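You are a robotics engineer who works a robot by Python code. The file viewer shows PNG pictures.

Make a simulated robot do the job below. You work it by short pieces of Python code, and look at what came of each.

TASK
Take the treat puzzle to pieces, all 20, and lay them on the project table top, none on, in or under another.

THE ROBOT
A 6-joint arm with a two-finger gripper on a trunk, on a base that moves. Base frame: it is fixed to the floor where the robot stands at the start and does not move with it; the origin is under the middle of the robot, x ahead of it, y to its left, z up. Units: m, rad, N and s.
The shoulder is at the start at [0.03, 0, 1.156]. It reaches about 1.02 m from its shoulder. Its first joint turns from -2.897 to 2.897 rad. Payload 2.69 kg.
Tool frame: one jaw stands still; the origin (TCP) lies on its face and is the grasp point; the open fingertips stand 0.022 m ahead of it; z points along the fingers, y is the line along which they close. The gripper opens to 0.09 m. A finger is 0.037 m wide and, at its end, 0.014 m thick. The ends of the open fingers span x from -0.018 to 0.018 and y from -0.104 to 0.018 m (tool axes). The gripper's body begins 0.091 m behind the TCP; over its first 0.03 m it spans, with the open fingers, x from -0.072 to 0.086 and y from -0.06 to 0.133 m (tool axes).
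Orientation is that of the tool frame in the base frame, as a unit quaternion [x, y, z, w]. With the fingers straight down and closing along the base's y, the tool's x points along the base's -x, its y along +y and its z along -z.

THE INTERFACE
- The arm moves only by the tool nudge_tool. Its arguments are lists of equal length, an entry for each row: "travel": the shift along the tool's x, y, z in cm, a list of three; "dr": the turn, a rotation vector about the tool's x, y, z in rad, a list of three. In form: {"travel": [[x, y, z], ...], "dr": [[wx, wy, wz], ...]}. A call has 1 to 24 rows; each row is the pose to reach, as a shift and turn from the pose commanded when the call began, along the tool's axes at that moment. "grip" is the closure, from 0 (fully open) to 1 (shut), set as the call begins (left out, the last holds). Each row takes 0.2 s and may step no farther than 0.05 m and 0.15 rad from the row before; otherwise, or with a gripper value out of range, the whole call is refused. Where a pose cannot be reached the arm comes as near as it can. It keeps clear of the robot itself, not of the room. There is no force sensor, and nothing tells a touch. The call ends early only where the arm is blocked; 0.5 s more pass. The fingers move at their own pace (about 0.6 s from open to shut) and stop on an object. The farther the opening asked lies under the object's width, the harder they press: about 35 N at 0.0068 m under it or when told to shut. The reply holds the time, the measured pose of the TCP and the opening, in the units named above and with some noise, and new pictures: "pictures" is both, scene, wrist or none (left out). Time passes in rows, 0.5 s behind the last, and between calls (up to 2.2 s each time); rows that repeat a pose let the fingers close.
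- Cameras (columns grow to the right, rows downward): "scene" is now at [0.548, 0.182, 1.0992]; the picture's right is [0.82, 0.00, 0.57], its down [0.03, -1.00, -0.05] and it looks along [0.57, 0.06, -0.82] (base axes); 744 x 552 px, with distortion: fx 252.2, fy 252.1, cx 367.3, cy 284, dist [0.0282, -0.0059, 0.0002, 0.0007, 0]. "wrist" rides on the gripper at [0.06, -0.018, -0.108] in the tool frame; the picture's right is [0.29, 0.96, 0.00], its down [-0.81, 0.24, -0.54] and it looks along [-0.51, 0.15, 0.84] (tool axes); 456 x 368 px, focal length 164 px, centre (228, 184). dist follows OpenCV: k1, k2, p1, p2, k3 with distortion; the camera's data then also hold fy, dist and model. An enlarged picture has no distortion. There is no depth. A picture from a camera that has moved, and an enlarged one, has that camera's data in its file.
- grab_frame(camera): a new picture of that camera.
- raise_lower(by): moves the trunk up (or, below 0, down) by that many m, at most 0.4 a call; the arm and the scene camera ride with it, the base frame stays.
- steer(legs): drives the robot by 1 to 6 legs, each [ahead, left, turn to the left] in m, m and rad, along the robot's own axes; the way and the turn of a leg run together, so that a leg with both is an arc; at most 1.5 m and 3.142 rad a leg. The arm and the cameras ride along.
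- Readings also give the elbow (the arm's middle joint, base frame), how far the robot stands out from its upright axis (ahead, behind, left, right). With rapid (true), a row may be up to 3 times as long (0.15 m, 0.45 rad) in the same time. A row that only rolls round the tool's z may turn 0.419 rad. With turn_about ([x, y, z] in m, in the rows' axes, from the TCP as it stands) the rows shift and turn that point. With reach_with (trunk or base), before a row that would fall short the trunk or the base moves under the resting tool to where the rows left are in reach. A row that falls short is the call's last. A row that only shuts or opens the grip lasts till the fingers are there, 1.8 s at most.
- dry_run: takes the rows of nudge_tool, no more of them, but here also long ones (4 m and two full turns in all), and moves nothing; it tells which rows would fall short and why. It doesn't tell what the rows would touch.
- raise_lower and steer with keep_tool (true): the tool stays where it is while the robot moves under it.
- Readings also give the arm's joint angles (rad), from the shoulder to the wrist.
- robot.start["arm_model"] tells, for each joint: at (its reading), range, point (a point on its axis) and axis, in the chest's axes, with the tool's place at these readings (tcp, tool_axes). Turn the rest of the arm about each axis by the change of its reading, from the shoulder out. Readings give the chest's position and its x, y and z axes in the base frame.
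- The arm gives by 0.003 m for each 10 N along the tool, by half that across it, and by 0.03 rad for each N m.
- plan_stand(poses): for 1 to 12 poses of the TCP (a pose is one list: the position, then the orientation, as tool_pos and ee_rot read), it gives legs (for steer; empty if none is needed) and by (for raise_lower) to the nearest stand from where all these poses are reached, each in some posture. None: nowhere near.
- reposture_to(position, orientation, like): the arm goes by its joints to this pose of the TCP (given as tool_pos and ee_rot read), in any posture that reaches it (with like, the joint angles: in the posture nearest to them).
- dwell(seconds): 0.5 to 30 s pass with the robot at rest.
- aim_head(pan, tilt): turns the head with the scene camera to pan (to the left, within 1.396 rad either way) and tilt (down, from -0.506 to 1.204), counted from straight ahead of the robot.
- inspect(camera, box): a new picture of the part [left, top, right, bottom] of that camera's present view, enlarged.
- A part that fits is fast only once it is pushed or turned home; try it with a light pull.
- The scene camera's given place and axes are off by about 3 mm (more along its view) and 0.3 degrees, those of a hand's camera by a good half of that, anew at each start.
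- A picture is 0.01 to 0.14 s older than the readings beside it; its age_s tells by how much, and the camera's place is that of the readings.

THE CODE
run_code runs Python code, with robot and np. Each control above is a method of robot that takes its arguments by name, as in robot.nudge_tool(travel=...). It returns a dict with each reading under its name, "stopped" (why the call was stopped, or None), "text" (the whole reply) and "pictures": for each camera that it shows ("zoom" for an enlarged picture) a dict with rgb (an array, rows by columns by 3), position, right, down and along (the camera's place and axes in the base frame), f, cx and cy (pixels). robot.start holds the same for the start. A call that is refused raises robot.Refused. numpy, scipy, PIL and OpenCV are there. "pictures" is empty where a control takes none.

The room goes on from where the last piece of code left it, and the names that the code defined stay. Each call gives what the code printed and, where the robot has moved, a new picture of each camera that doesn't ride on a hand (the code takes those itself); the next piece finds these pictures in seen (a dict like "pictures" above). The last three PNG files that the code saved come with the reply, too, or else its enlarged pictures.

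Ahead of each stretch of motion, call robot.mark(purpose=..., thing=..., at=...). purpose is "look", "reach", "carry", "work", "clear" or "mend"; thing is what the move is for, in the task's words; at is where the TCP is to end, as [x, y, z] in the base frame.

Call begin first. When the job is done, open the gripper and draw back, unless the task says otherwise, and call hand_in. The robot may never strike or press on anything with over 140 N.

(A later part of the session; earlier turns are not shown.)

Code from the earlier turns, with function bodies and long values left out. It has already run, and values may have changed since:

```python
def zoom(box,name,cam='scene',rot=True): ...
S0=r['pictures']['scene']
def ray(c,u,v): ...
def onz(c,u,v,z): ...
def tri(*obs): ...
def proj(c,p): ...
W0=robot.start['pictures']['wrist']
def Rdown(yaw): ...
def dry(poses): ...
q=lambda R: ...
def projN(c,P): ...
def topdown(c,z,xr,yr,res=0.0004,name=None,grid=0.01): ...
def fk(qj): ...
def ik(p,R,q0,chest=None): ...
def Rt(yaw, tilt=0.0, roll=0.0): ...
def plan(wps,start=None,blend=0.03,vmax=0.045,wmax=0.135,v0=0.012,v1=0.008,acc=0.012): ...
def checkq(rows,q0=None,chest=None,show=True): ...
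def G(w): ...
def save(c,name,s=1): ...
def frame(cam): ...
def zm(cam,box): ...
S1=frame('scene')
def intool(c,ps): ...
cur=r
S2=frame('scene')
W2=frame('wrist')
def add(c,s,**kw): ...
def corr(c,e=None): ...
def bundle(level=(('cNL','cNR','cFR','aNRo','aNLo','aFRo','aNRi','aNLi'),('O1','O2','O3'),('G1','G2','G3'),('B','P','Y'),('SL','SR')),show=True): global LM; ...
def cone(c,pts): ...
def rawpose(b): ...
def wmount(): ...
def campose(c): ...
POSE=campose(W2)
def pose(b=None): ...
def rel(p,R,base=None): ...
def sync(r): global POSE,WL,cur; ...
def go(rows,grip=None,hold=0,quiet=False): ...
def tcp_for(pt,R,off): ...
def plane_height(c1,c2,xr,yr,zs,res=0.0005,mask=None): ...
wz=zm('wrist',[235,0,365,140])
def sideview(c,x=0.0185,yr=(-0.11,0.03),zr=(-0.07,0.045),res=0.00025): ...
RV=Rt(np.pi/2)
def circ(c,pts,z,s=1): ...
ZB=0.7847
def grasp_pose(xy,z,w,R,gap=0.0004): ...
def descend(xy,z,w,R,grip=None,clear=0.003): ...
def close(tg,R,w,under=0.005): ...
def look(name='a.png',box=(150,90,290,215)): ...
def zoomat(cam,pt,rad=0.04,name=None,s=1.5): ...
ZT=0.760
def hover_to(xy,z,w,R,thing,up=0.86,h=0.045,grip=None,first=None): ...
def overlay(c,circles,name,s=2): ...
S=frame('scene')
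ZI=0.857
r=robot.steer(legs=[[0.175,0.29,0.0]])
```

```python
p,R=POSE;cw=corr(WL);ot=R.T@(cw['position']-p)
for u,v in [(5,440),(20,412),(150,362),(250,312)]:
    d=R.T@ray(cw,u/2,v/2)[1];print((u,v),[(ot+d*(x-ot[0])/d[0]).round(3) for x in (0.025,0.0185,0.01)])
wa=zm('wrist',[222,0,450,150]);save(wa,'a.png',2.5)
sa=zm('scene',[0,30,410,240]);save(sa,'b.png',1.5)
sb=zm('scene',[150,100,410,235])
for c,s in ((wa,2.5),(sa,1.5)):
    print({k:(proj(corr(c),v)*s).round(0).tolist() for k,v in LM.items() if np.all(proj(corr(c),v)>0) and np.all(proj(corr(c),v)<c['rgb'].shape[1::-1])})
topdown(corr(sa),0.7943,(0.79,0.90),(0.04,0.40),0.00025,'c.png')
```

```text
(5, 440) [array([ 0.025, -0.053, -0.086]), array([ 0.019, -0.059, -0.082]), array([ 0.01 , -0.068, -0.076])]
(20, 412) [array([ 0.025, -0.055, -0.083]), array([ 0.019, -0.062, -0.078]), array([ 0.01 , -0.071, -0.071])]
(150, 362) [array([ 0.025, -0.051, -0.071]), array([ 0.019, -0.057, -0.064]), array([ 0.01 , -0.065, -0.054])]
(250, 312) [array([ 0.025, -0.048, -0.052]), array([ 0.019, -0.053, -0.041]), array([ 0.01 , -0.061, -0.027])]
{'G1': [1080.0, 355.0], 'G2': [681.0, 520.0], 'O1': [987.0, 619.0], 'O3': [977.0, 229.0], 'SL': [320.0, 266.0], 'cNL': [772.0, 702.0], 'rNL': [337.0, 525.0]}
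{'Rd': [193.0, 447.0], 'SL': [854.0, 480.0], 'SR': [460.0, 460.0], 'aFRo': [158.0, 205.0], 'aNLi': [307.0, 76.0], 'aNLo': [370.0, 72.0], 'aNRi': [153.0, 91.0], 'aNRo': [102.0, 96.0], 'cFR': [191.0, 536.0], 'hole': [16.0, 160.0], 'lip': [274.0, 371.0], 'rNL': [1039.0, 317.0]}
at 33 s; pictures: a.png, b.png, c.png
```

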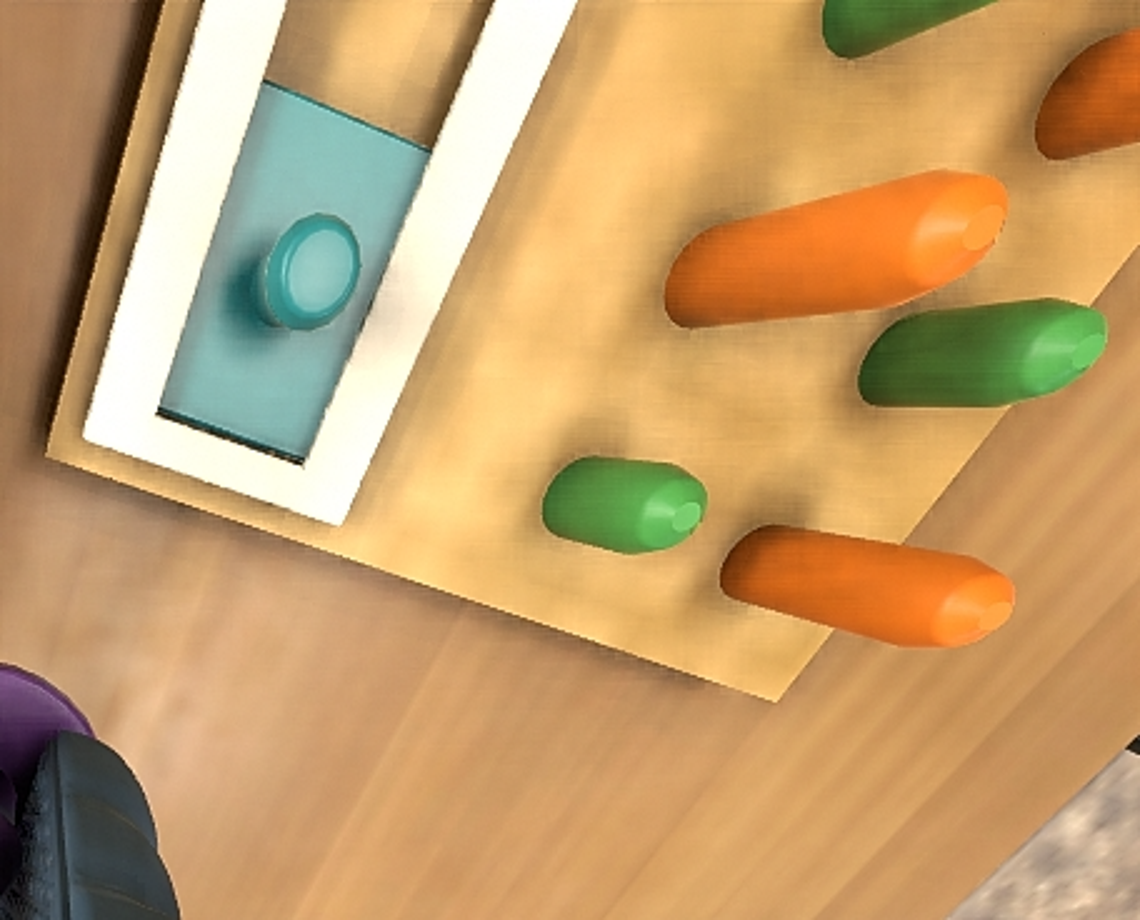

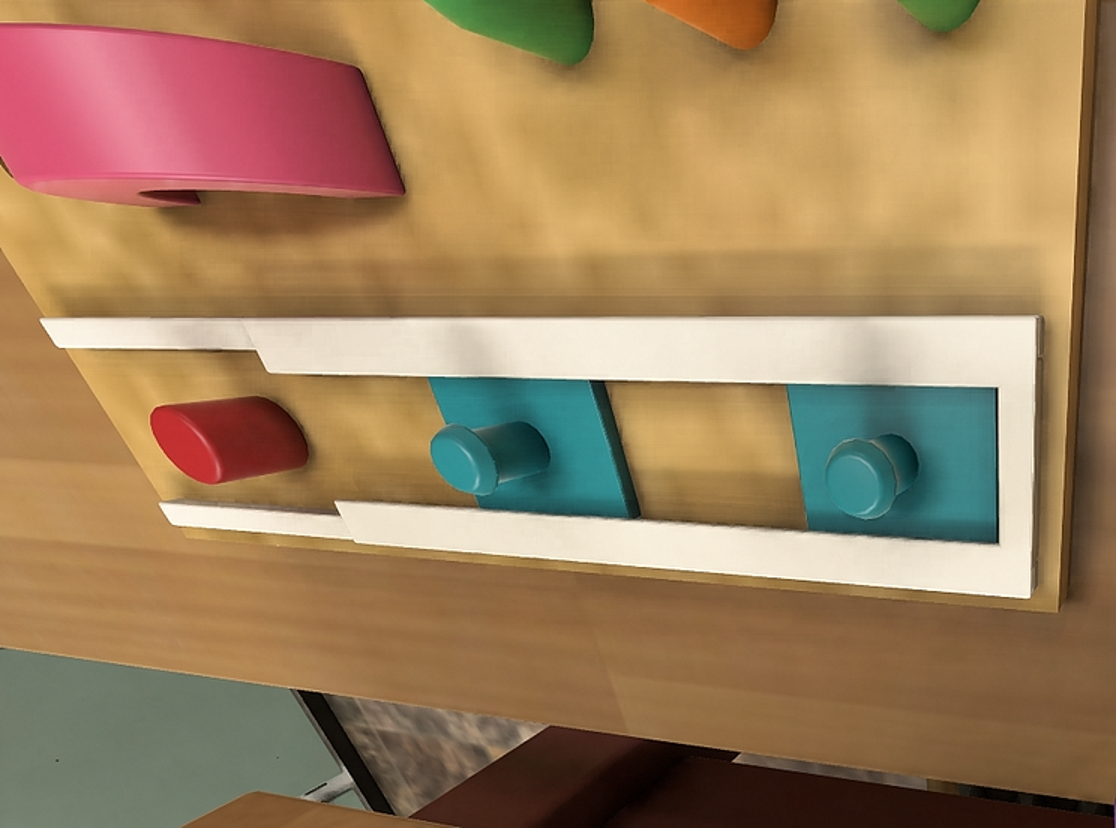

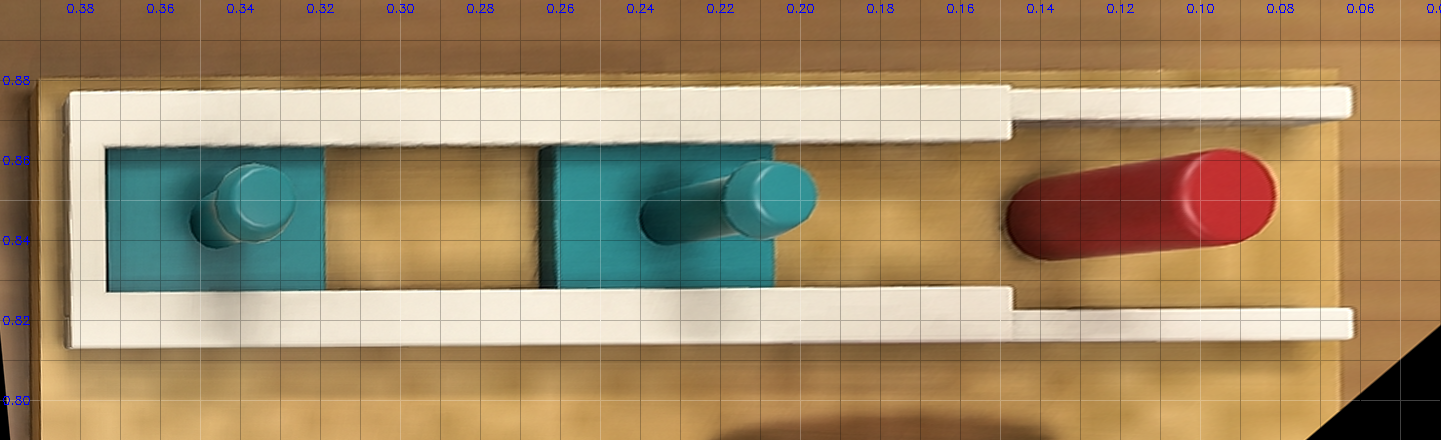

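```python
def release(thing,w=0.030,back=0.002):
    p,R=POSE
    robot.mark(purpose='clear',thing=thing,at=(p+[0,0,0.06]).tolist())
    go([(p+R[:,1]*back*0.25,R),(p+R[:,1]*back,R)],grip=G(w))
go(plan([([0.872,0.435,0.805],RV),([0.872,0.435,0.7905],RV,0.008)],blend=0.006,v1=0.003,acc=0.008))
a=look('a.png')
release('purple lid of the treat puzzle')
b=look('b.png')
p,R=POSE;tg=grasp_pose(LM['Y'][:2],0.812,0.0176,RV);hov=tg+RV[:,1]*0.003+[0,0,0.045]
rows=plan([([p[0],p[1],0.885],RV),(np.r_[hov[:2],0.885],RV),(hov,RV)],blend=[0.04,0.02],v0=0.01)
print([r[0].round(3).tolist() for r in rows])
robot.mark(purpose='reach',thing='yellow lid of the treat puzzle',at=tg.tolist())
go(rows)
a=zoomat('wrist',LM['Y']-[0,0,0.01],0.03)
x,y=LM['Y'][:2];overlay(a,[(x,y,0.7885,0.023),(x,y,0.810,0.0088)],'c.png')
```

```text
t 34.7 n 7 pos [0.8727 0.4354 0.7902] err mm [ 0.7  0.4 -0.3] rot err [-0.003 -0.005 -0.001] w 0.0145 stopped None
t 35.6 n 2 pos [0.8711 0.4348 0.7904] err mm [ 0.4 -0.6  0.2] rot err [ 0.     0.009 -0.   ] w 0.0297 stopped None
[[0.871, 0.435, 0.806], [0.871, 0.435, 0.834], [0.866, 0.429, 0.872], [0.841, 0.396, 0.885], [0.813, 0.361, 0.885], [0.785, 0.326, 0.885], [0.757, 0.291, 0.885], [0.73, 0.255, 0.885], [0.706, 0.226, 0.885], [0.695, 0.211, 0.871], [0.695, 0.211, 0.857]]
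t 38.9 n 11 pos [0.6954 0.2122 0.8561] err mm [ 0.3  0.8 -0.9] rot err [ 0.005 -0.004 -0.001] w 0.0297 stopped None
centre px 466 307
centre px 452 392
at 39 s; pictures: scene, a.png, b.png, c.png
```

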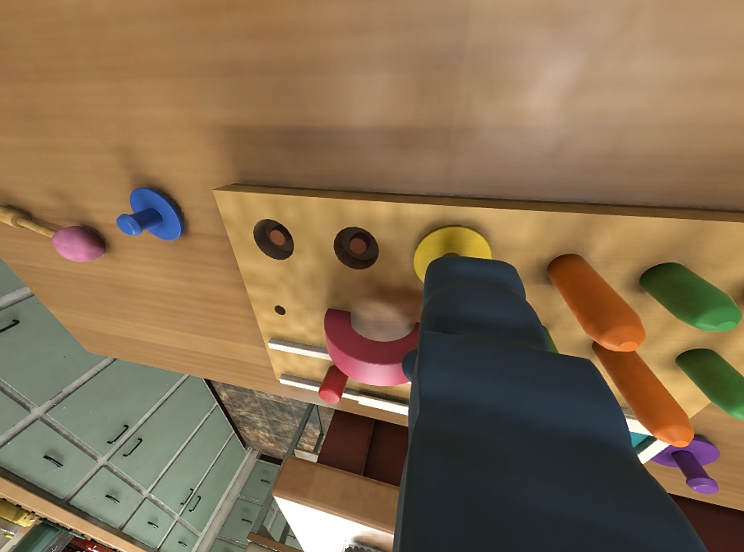

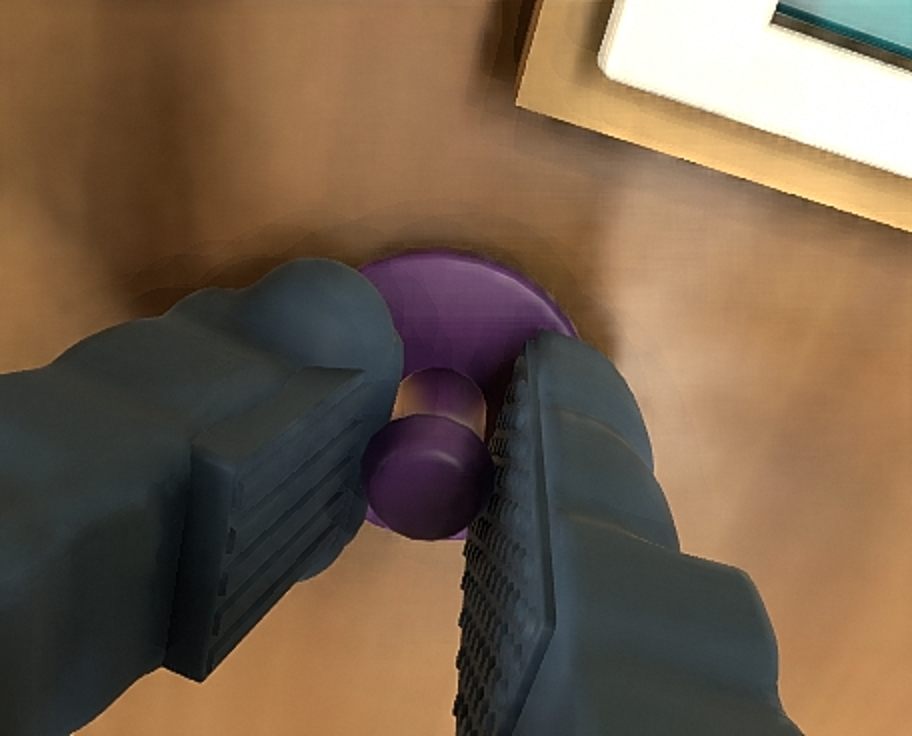

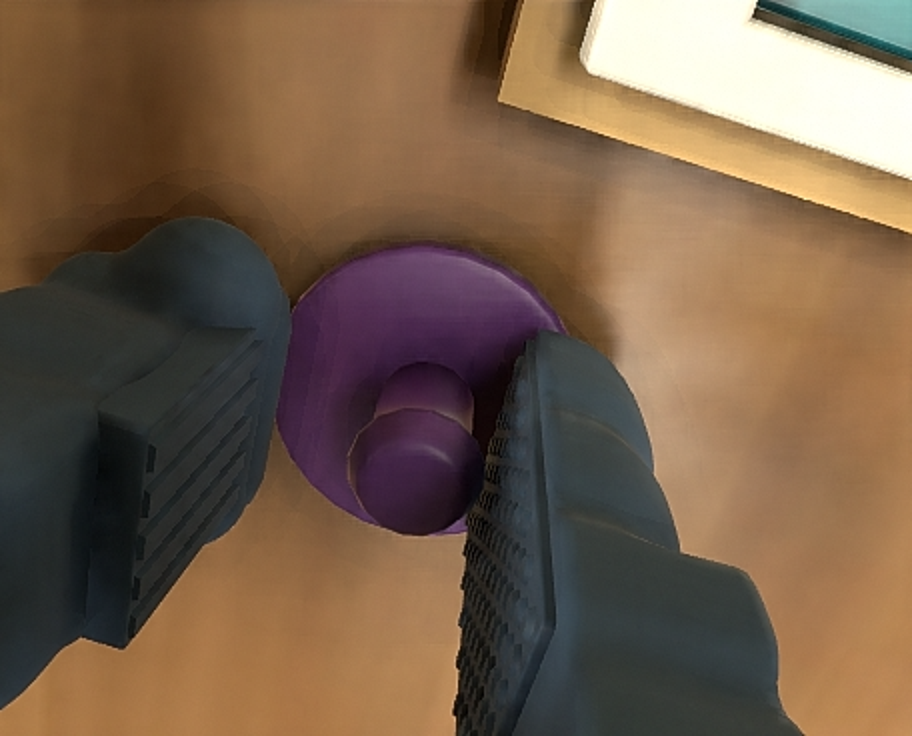

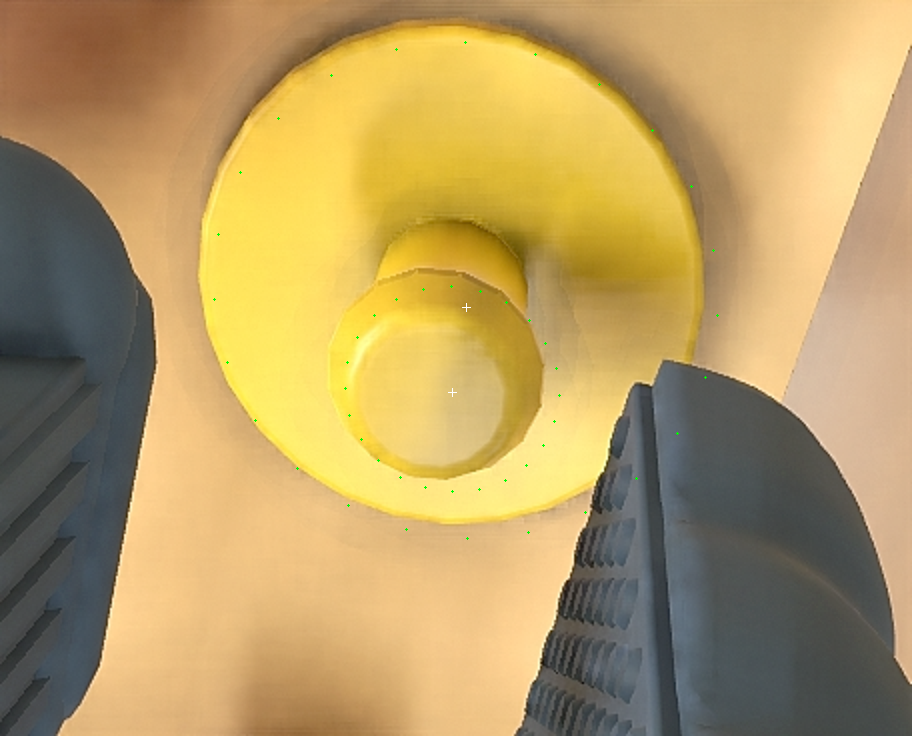

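```python
xy=onz(corr(a),435/2,374/2,0.810)[:2];print(xy)
tg=descend(xy,0.8120,0.0176,RV)
close(tg,RV,0.0176)
b=look('a.png')
assert 0.0135<cur['grip_width']<0.017
p,R=POSE
robot.mark(purpose='carry',thing='yellow lid of the treat puzzle',at=[0.872,0.488,0.79])
rows=plan([(p+[0,0,0.012],RV,0.008),([p[0],p[1],0.895],RV),([0.872,0.488,0.895],RV),([0.872,0.488,0.805],RV),([0.872,0.488,0.7900],RV,0.008)],blend=[0.004,0.03,0.04,0.005],v0=0.005,v1=0.003)
print([r[0].round(3).tolist() for r in rows])
go(rows)
release('yellow lid of the treat puzzle')
b=look('b.png')
ARCH=np.array([(LM['aNRo'][0]+LM['aNLo'][0])/2+0.0113,(LM['aNRo'][1]+LM['aNLo'][1])/2])
hover_to(ARCH,0.821,0.0228,RV,'pink arch of the treat puzzle',up=0.885,h=0.05,grip=G(0.036))
a=zoomat('wrist',np.r_[ARCH,0.81],0.05,'c.png',2)
print({k:(proj(corr(a),LM[k])*2).round(0).tolist() for k in ('aNRo','aFRo','aNLo','aNLi','aNRi','hole')})
```

```text
[0.709  0.2104]
t 40.0 n 4 pos [0.6977 0.2088 0.8112] err mm [-2.  -1.5 -0.8] rot err [-0.    -0.     0.008] w 0.0297 stopped None
t 40.8 n 2 pos [0.7002 0.2114 0.813 ] err mm [0.5 1.1 1. ] rot err [ 0.     0.005 -0.001] w 0.0143 stopped None
[[0.7, 0.211, 0.82], [0.7, 0.211, 0.833], [0.7, 0.211, 0.856], [0.705, 0.219, 0.888], [0.726, 0.254, 0.895], [0.749, 0.29, 0.895], [0.772, 0.327, 0.895], [0.795, 0.364, 0.895], [0.818, 0.4, 0.895], [0.84, 0.437, 0.895], [0.863, 0.473, 0.89], [0.872, 0.488, 0.856], [0.872, 0.488, 0.825], [0.872, 0.488, 0.806], [0.872, 0.488, 0.797], [0.872, 0.488, 0.79]]
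t 45.0 n 16 pos [0.8755 0.4865 0.7907] err mm [ 3.5 -1.5  0.7] rot err [-0.001 -0.007 -0.003] w 0.0143 stopped None
t 46.1 n 2 pos [0.8744 0.4869 0.7894] err mm [ 0.9  0.4 -1.3] rot err [-0.001  0.001 -0.001] w 0.0297 stopped None
t 49.5 n 12 pos [0.7615 0.1712 0.8712] err mm [-0.1  1.9  0.2] rot err [ 0.005  0.003 -0.004] w 0.0355 stopped None
{'aNRo': [629.0, 15.0], 'aFRo': [469.0, -39.0], 'aNLo': [468.0, 581.0], 'aNLi': [498.0, 483.0], 'aNRi': [589.0, 158.0], 'hole': [662.0, -453.0]}
at 50 s; pictures: scene, a.png, b.png, c.png
```

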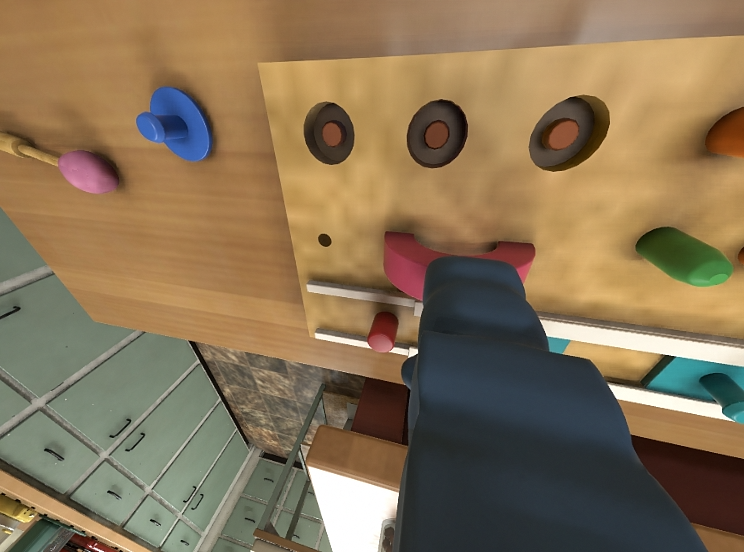

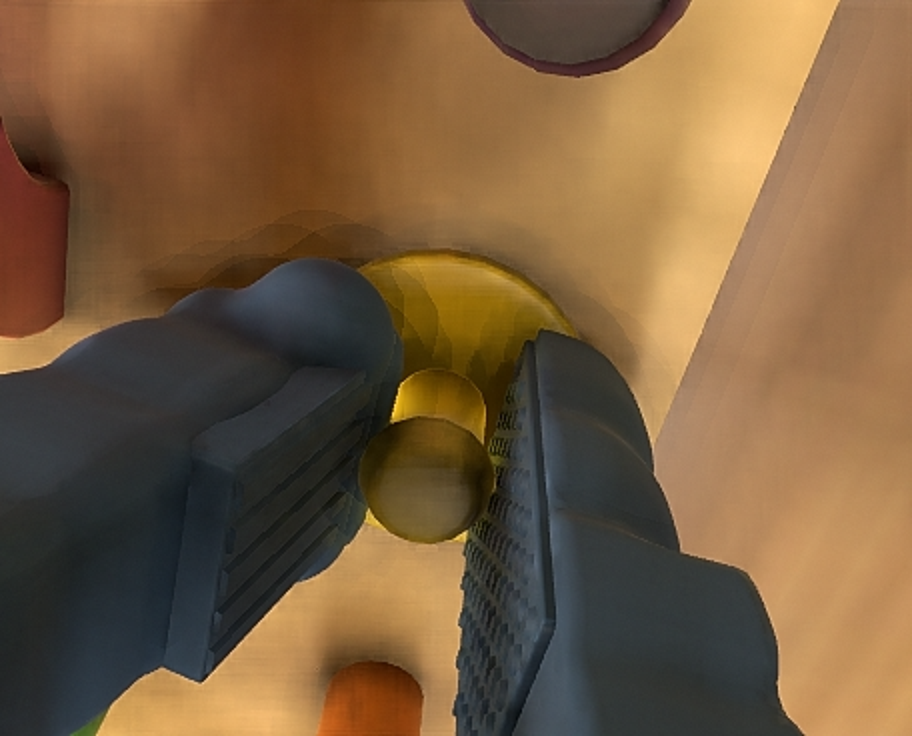

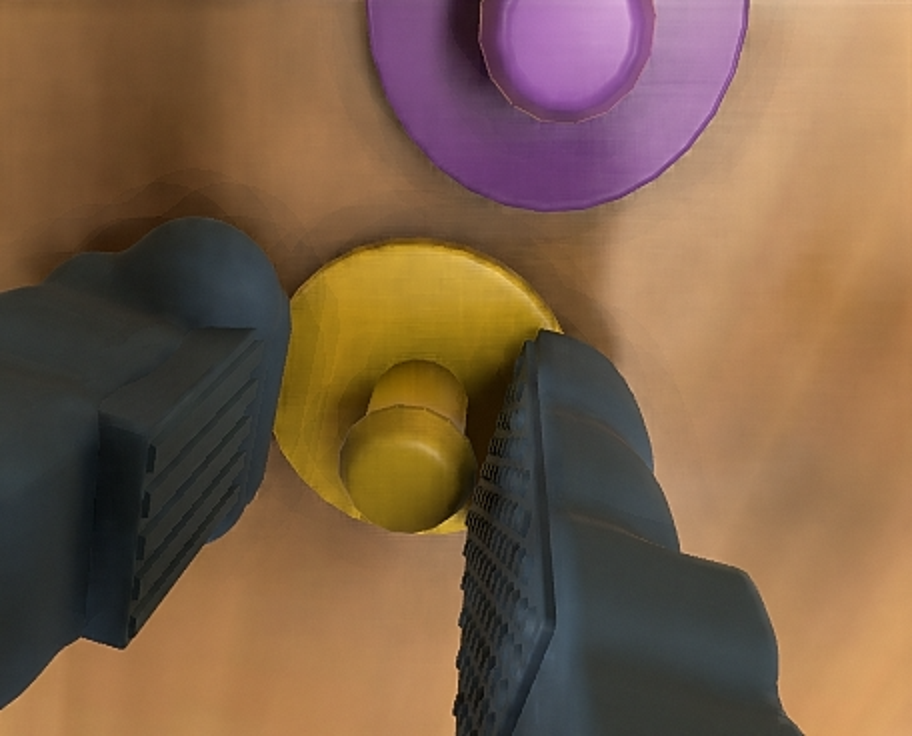

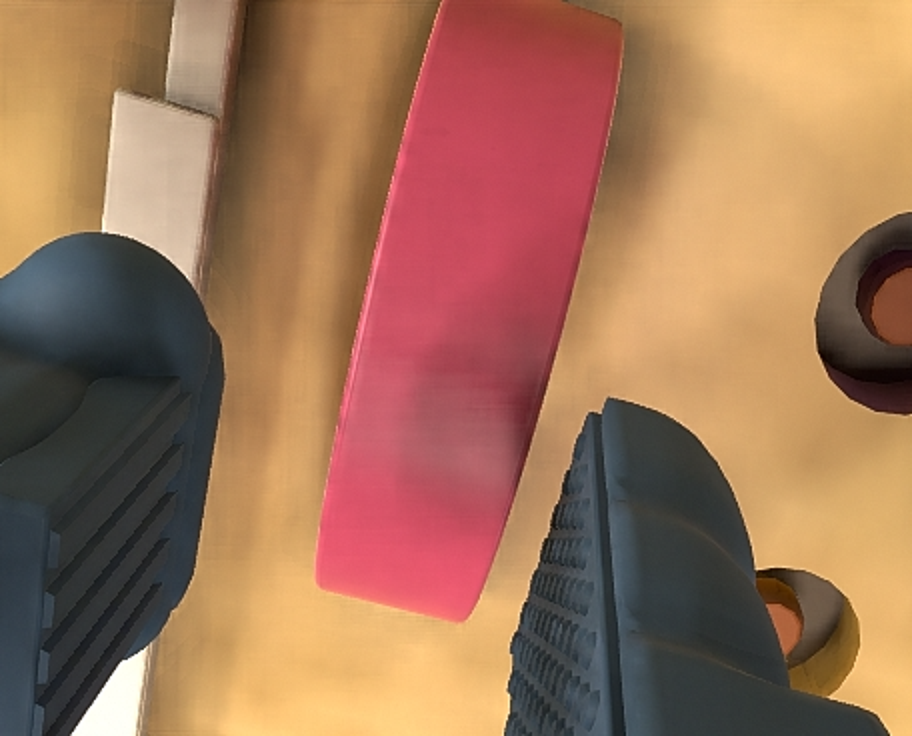

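```python
d=onz(corr(a),623/2,22/2,ZB)-LM['aNRo'];print(d,onz(corr(a),530/2,440/2,0.830),onz(corr(a),341/2,420/2,0.830))
RA=Rt(np.pi/2+0.006)
xy=ARCH+[0.0008,0.001]
tg=descend(xy,0.821,0.0228,RA)
close(tg,RA,0.0228,under=0.006)
b=look('a.png',(130,70,330,250))
p,R=POSE;pg=p.copy()
robot.mark(purpose='carry',thing='pink arch of the treat puzzle',at=[0.80,0.70,0.81])
go(plan([(p+[0,0,0.007],RA)],v0=0.004,v1=0.004,acc=0.004))
b=look('b.png',(130,70,330,250))
s=zm('scene',[200,40,640,360]);save(s,'c.png',1.5)
```

```text
[ 0.0005  0.0011 -0.0002] [0.7657 0.1692 0.83  ] [0.789  0.1734 0.83  ]
t 50.8 n 4 pos [0.7642 0.1696 0.821 ] err mm [-1.1 -0.6 -0. ] rot err [-0.003 -0.001  0.007] w 0.0355 stopped None
t 51.3 n 2 pos [0.7646 0.1691 0.8189] err mm [-0.8 -1.  -2.1] rot err [-0.002  0.    -0.004] w 0.0232 stopped None
t 52.3 n 2 pos [0.765  0.1689 0.8278] err mm [ 0.4 -0.2  1.9] rot err [ 0.005 -0.001  0.001] w 0.0232 stopped None
at 52 s; pictures: scene, a.png, b.png, c.png
```

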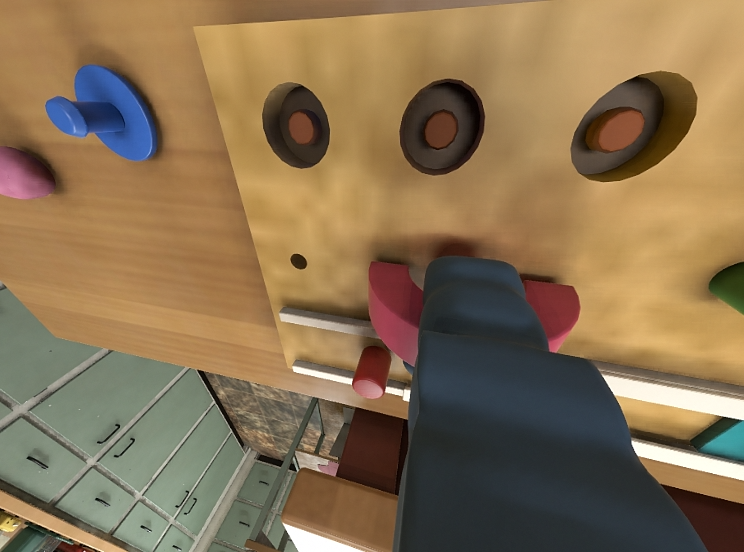

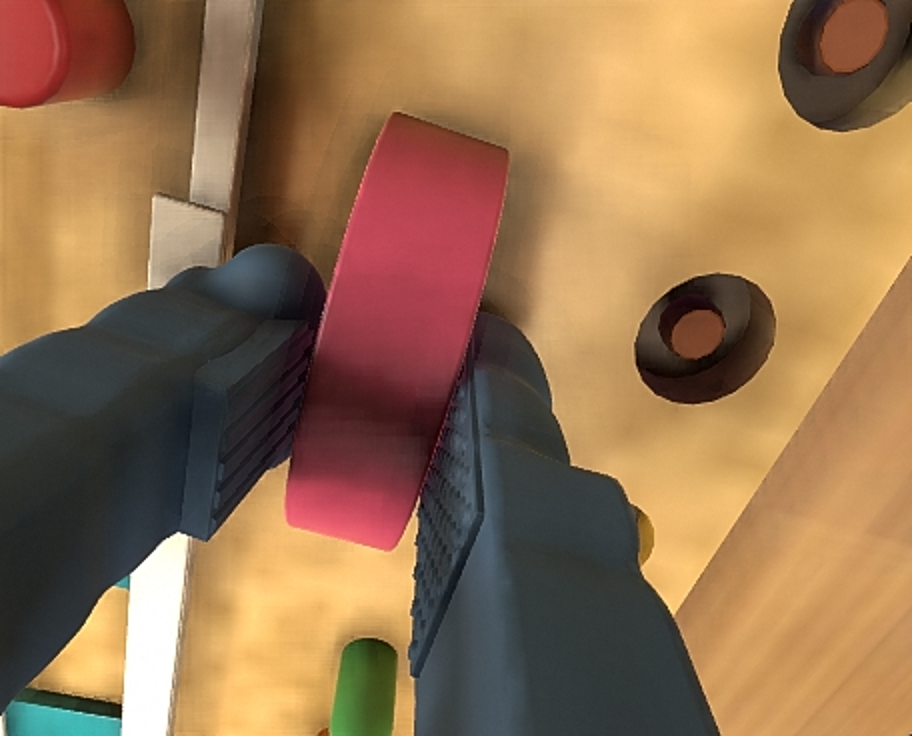

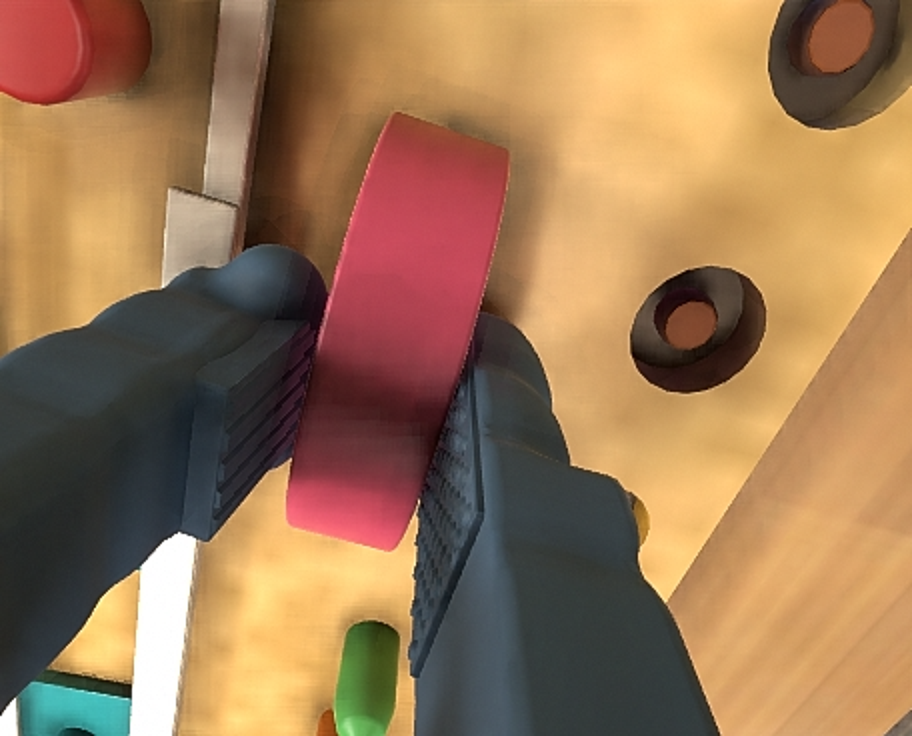

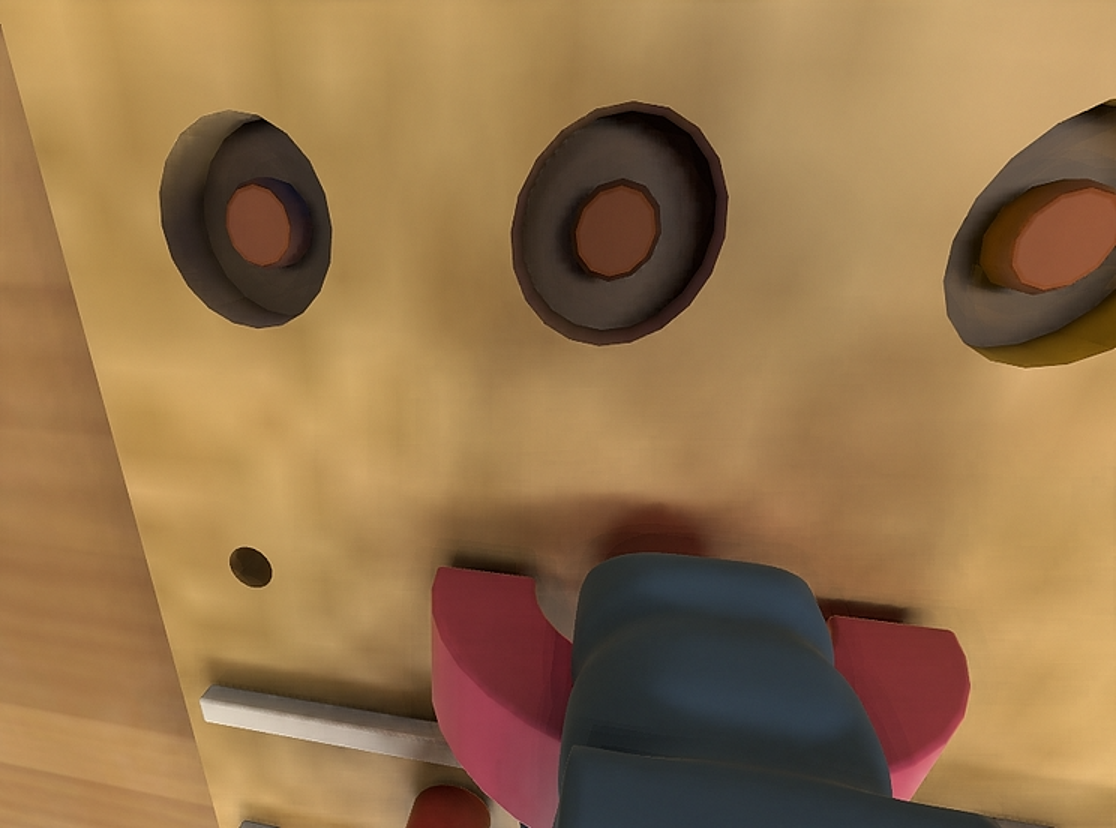

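```python
p,R=POSE
go(plan([(p+[0,0,0.010],RA,0.01),([p[0],p[1],0.915],RA)],blend=0.004,v0=0.006,v1=0.015))
b=look('b.png',(130,30,330,250))
s=zm('scene',[300,130,620,340]);save(s,'c.png',1.5)
```

```text
t 53.8 n 5 pos [0.7649 0.1702 0.9151] err mm [-0.1  1.2  0.1] rot err [-0.005  0.002  0.002] w 0.0232 stopped None
at 54 s; pictures: scene, b.png, c.png
```

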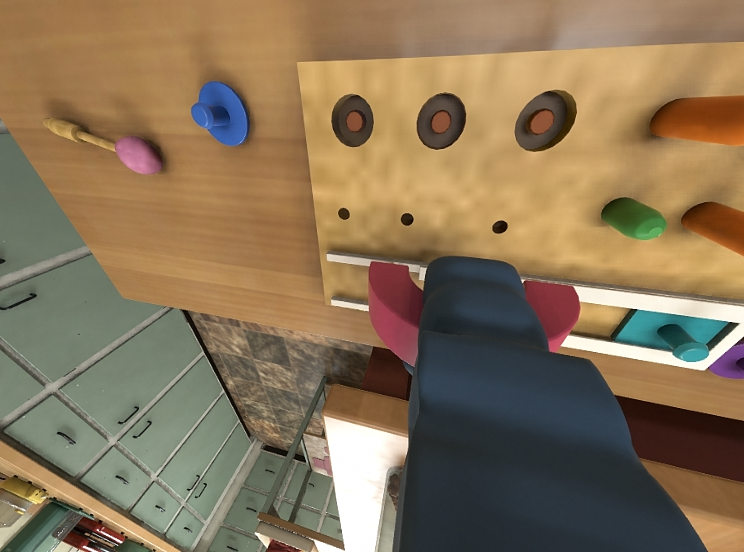

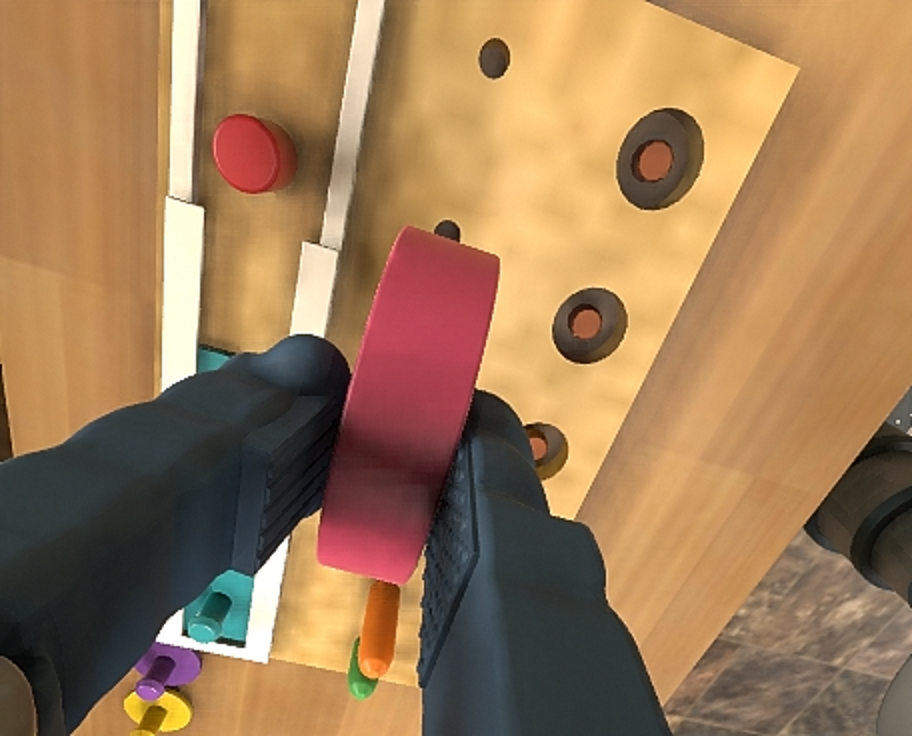

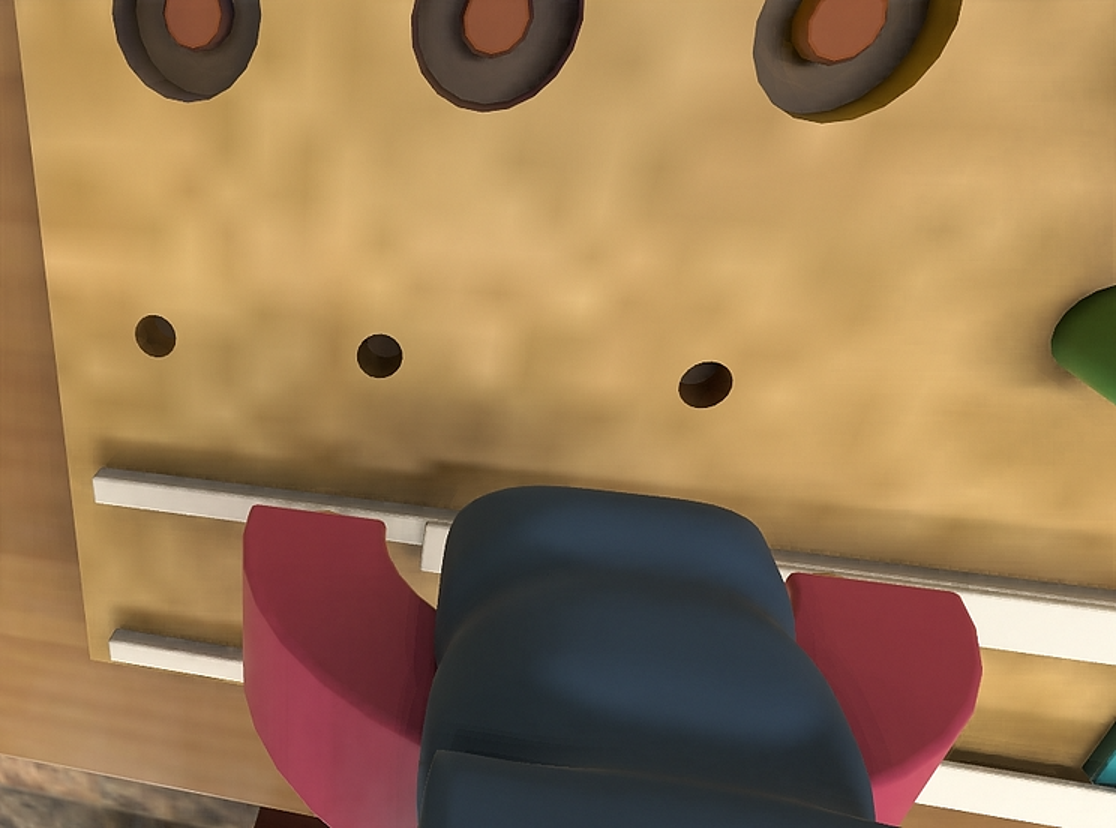

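```python
s=zm('scene',[0,90,124,182]);
topdown(corr(s),0.767,(0.69,0.74),(-0.28,-0.20),0.0001,'a.png',grid=0.005)
# earlier close view of the held lollipop, on the plane through its axis
print(wz['tool'][0])
p,R=wz['tool'];ax=R@np.array([0.7071,0,0.7071]);c0=p+R@np.array([0,-0.016,0.0032])
for nm,(u,v) in dict(tip=(118,251),shoulder=(100,300),collartop=(66,463)).items():
    o,d=ray(corr(wz),u/2,v/2);A=np.c_[ax,-d];k=np.linalg.lstsq(A,o-c0,rcond=None)[0];print(nm,k[0],np.linalg.norm(A@k-(o-c0)))
```

```text
[ 0.7269 -0.136   0.8292]
tip 0.12044465708882812 0.001965975402016087
shoulder 0.10871314941789986 0.0029074127287329974
collartop 0.07441564870224003 0.001729661753744811
at 54 s; pictures: a.png
```

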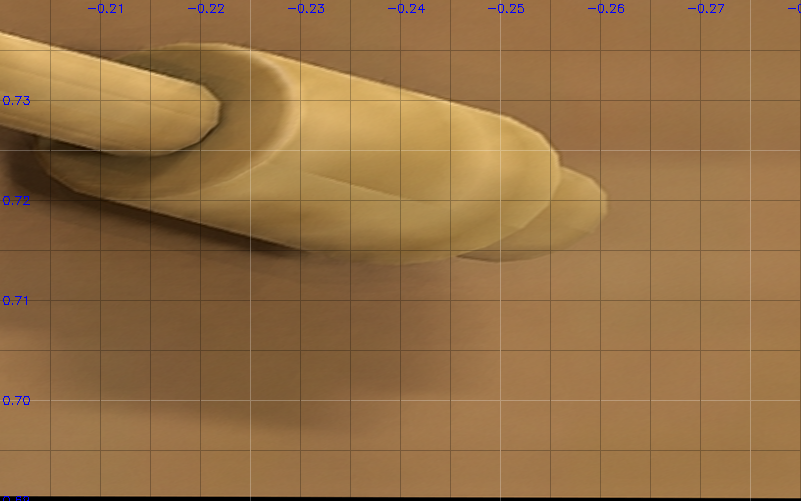

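```python
p,R=POSE
robot.mark(purpose='carry',thing='pink arch of the treat puzzle',at=[0.805,-0.07,0.808])
rows=plan([([0.805,-0.07,0.885],RV),([0.805,-0.07,0.822],RV),([0.805,-0.07,0.8082],RV,0.007)],blend=[0.04,0.005],v0=0.02,v1=0.003);checkq(rows)
go(rows)
a=look('a.png',(130,70,330,250))
release('pink arch of the treat puzzle',w=0.031)
b=look('b.png',(130,70,330,250))
```

```text
n 10 max step 0.132 
 min [ 0.2471  0.7877  0.      1.0894 -0.0085  0.6882 -2.1065  0.    ] 
 max [ 0.5383  1.2042  0.      1.666  -0.0004  0.9056 -1.8158  0.    ] 
 end [ 0.5383  1.2042  0.      1.0894 -0.0004  0.847  -2.1065  0.    ]
t 56.4 n 10 pos [ 0.8052 -0.0722  0.8098] err mm [ 0.2 -2.2  1.6] rot err [ 0.004 -0.003 -0.002] w 0.0232 stopped None
t 57.4 n 2 pos [ 0.8034 -0.0715  0.8098] err mm [0.2 0.8 0. ] rot err [ 0.003 -0.     0.001] w 0.0312 stopped None
at 57 s; pictures: scene, a.png, b.png
```

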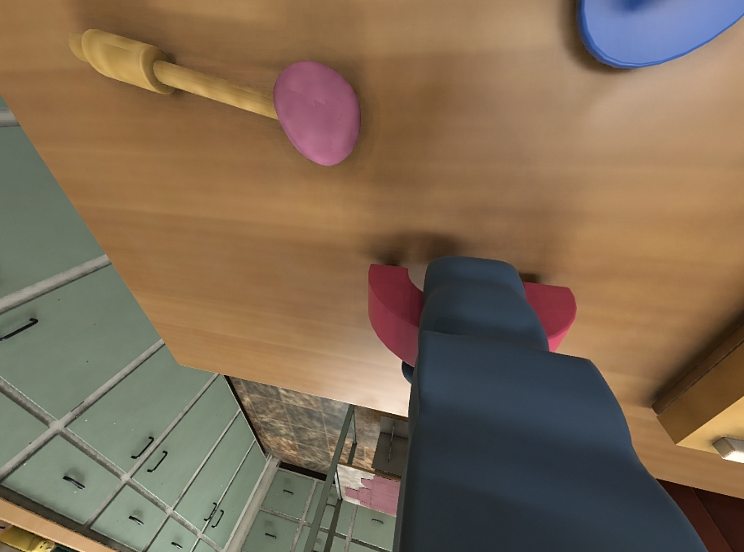

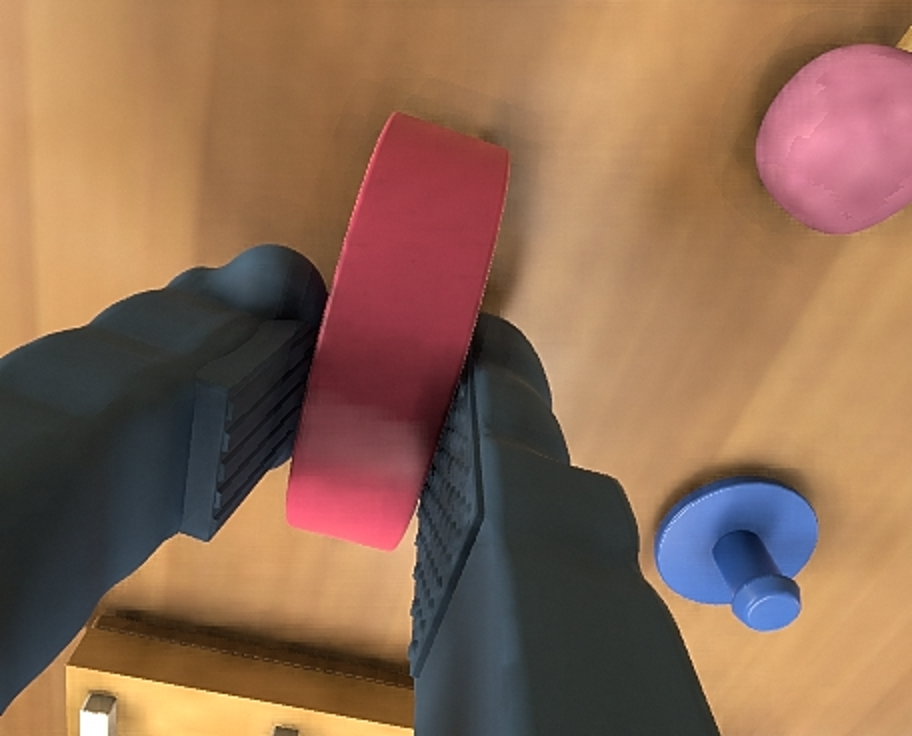

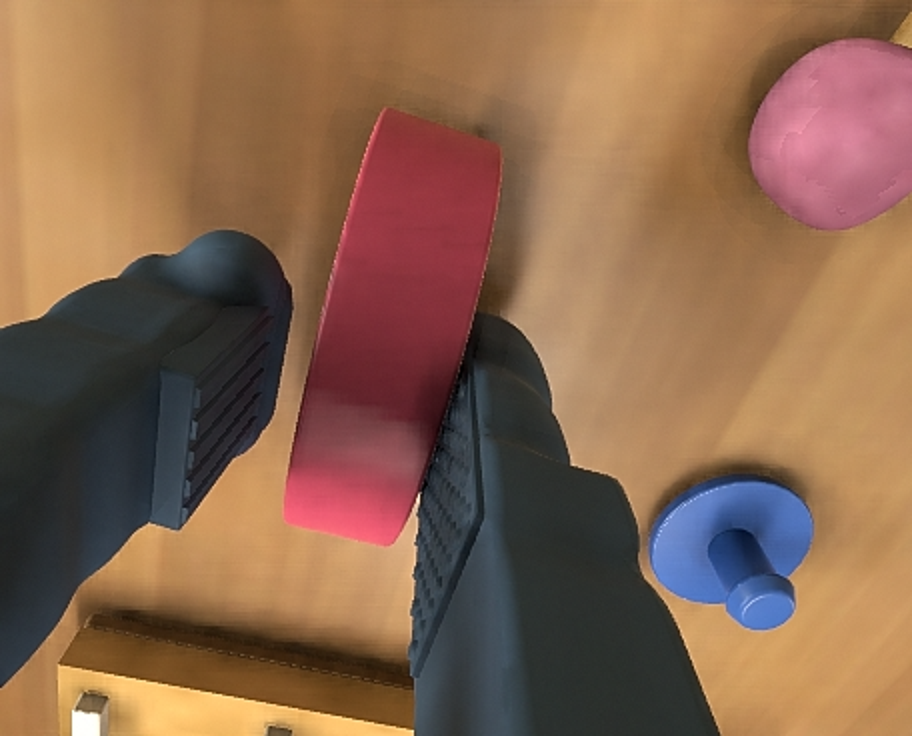

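```python
p,R=POSE
go([(p+R[:,1]*0.0015+[0,0,0.002],R),(p+R[:,1]*0.002+[0,0,0.006],R)])
c=look('a.png',(130,70,330,250))
for cc,foot,crown in ((a,(508,150),(390,549)),(b,(501,146),(387,545))):
    print(onz(corr(cc),foot[0]/2,foot[1]/2,0.774),onz(corr(cc),crown[0]/2,crown[1]/2,0.81))
```

```text
t 58.1 n 2 pos [ 0.8019 -0.0716  0.8154] err mm [ 0.5 -0.2 -0.4] rot err [-0.003  0.    -0.   ] w 0.0312 stopped None
[ 0.8063 -0.117   0.774 ] [ 0.8086 -0.0417  0.81  ]
[ 0.8061 -0.1165  0.774 ] [ 0.8076 -0.0417  0.81  ]
at 58 s; pictures: scene, a.png
```

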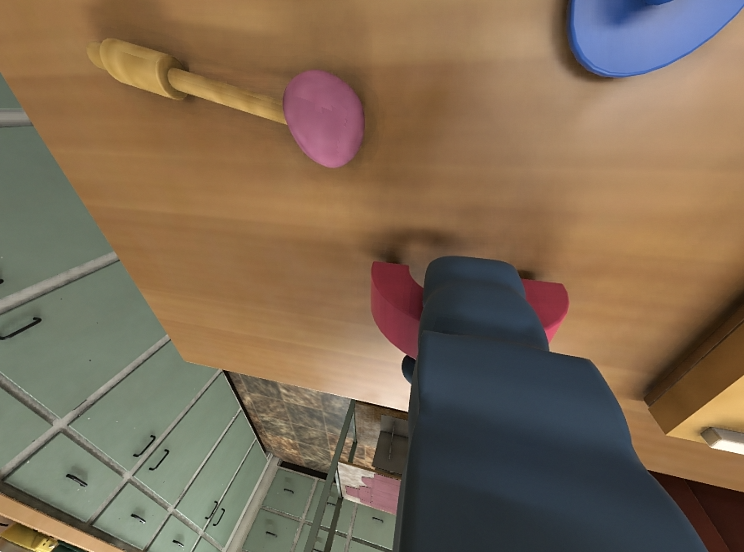

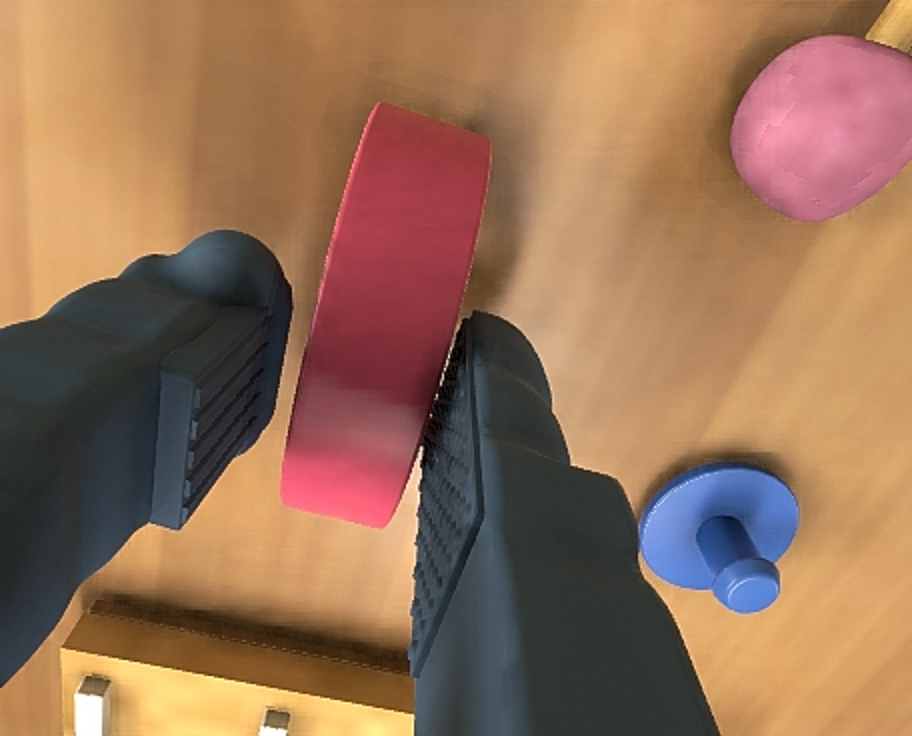

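```python
print(onz(corr(c),490/2,141/2,0.774),onz(corr(c),384/2,527/2,0.81))
PW=0.0176
p,R=POSE
hover_to(LM['G3'][:2],0.810,PW,RV,'green peg of the treat puzzle',up=0.89,h=0.055)
def pegview(k,name='c.png'):
    a=zoomat('wrist',LM[k]-[0,0,0.015],0.03)
    x,y,z=LM[k];overlay(a,[(x,y,ZB,0.0088),(x,y,z,0.003)],name);return a
a=pegview('G3')
```

```text
[ 0.8064 -0.1164  0.774 ] [ 0.8072 -0.042   0.81  ]
t 61.4 n 12 pos [0.7434 0.2733 0.8629] err mm [-1.9  0.3 -2.1] rot err [-0.     0.003 -0.   ] w 0.0312 stopped None
centre px 466 284
centre px 439 429
at 61 s; pictures: scene, c.png
```

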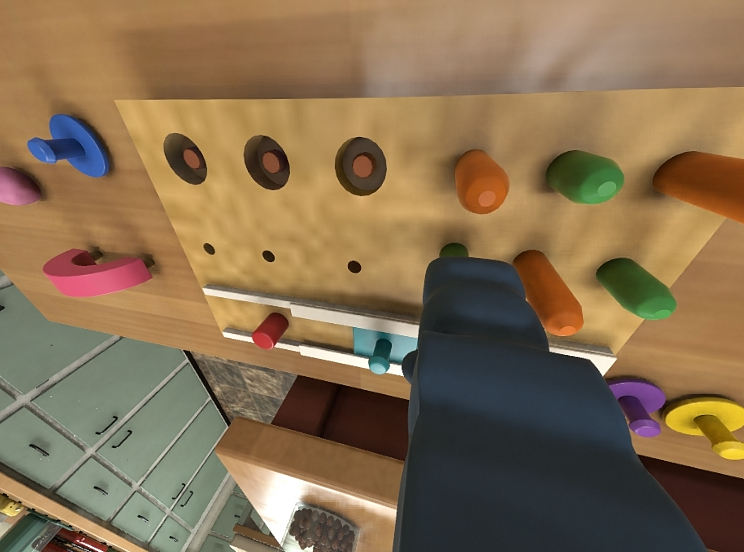

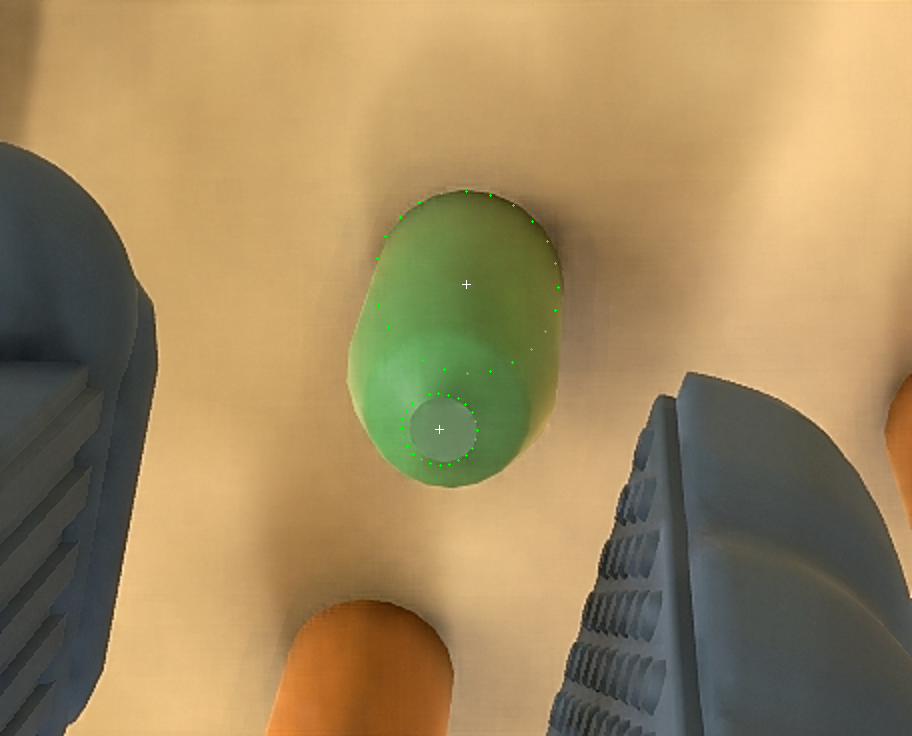

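```python
PW=0.018
xy=onz(corr(a),443/2,429/2,LM['G3'][2])[:2];print(xy)
tg=descend(xy,0.8095,PW,RV)
close(tg,RV,PW,under=0.0055)
b=look('a.png')
p,R=POSE;pg=p.copy()
robot.mark(purpose='carry',thing='green peg of the treat puzzle',at=[0.60,-0.19,0.80])
go(plan([(p+[0,0,0.007],RV)],v0=0.004,v1=0.004,acc=0.004))
b=look('b.png')
```

```text
[0.7572 0.2729]
t 62.7 n 4 pos [0.7471 0.271  0.8103] err mm [-0.7 -2.   0.8] rot err [-0.001  0.003  0.   ] w 0.0312 stopped None
t 63.1 n 2 pos [0.7485 0.2722 0.8086] err mm [ 0.7 -0.7 -0.9] rot err [-0.001  0.003 -0.003] w 0.0163 stopped None
t 64.0 n 2 pos [0.7487 0.2745 0.8149] err mm [ 0.2  2.3 -0.7] rot err [ 0.003 -0.004  0.006] w 0.0163 stopped None
at 64 s; pictures: scene, a.png, b.png
```

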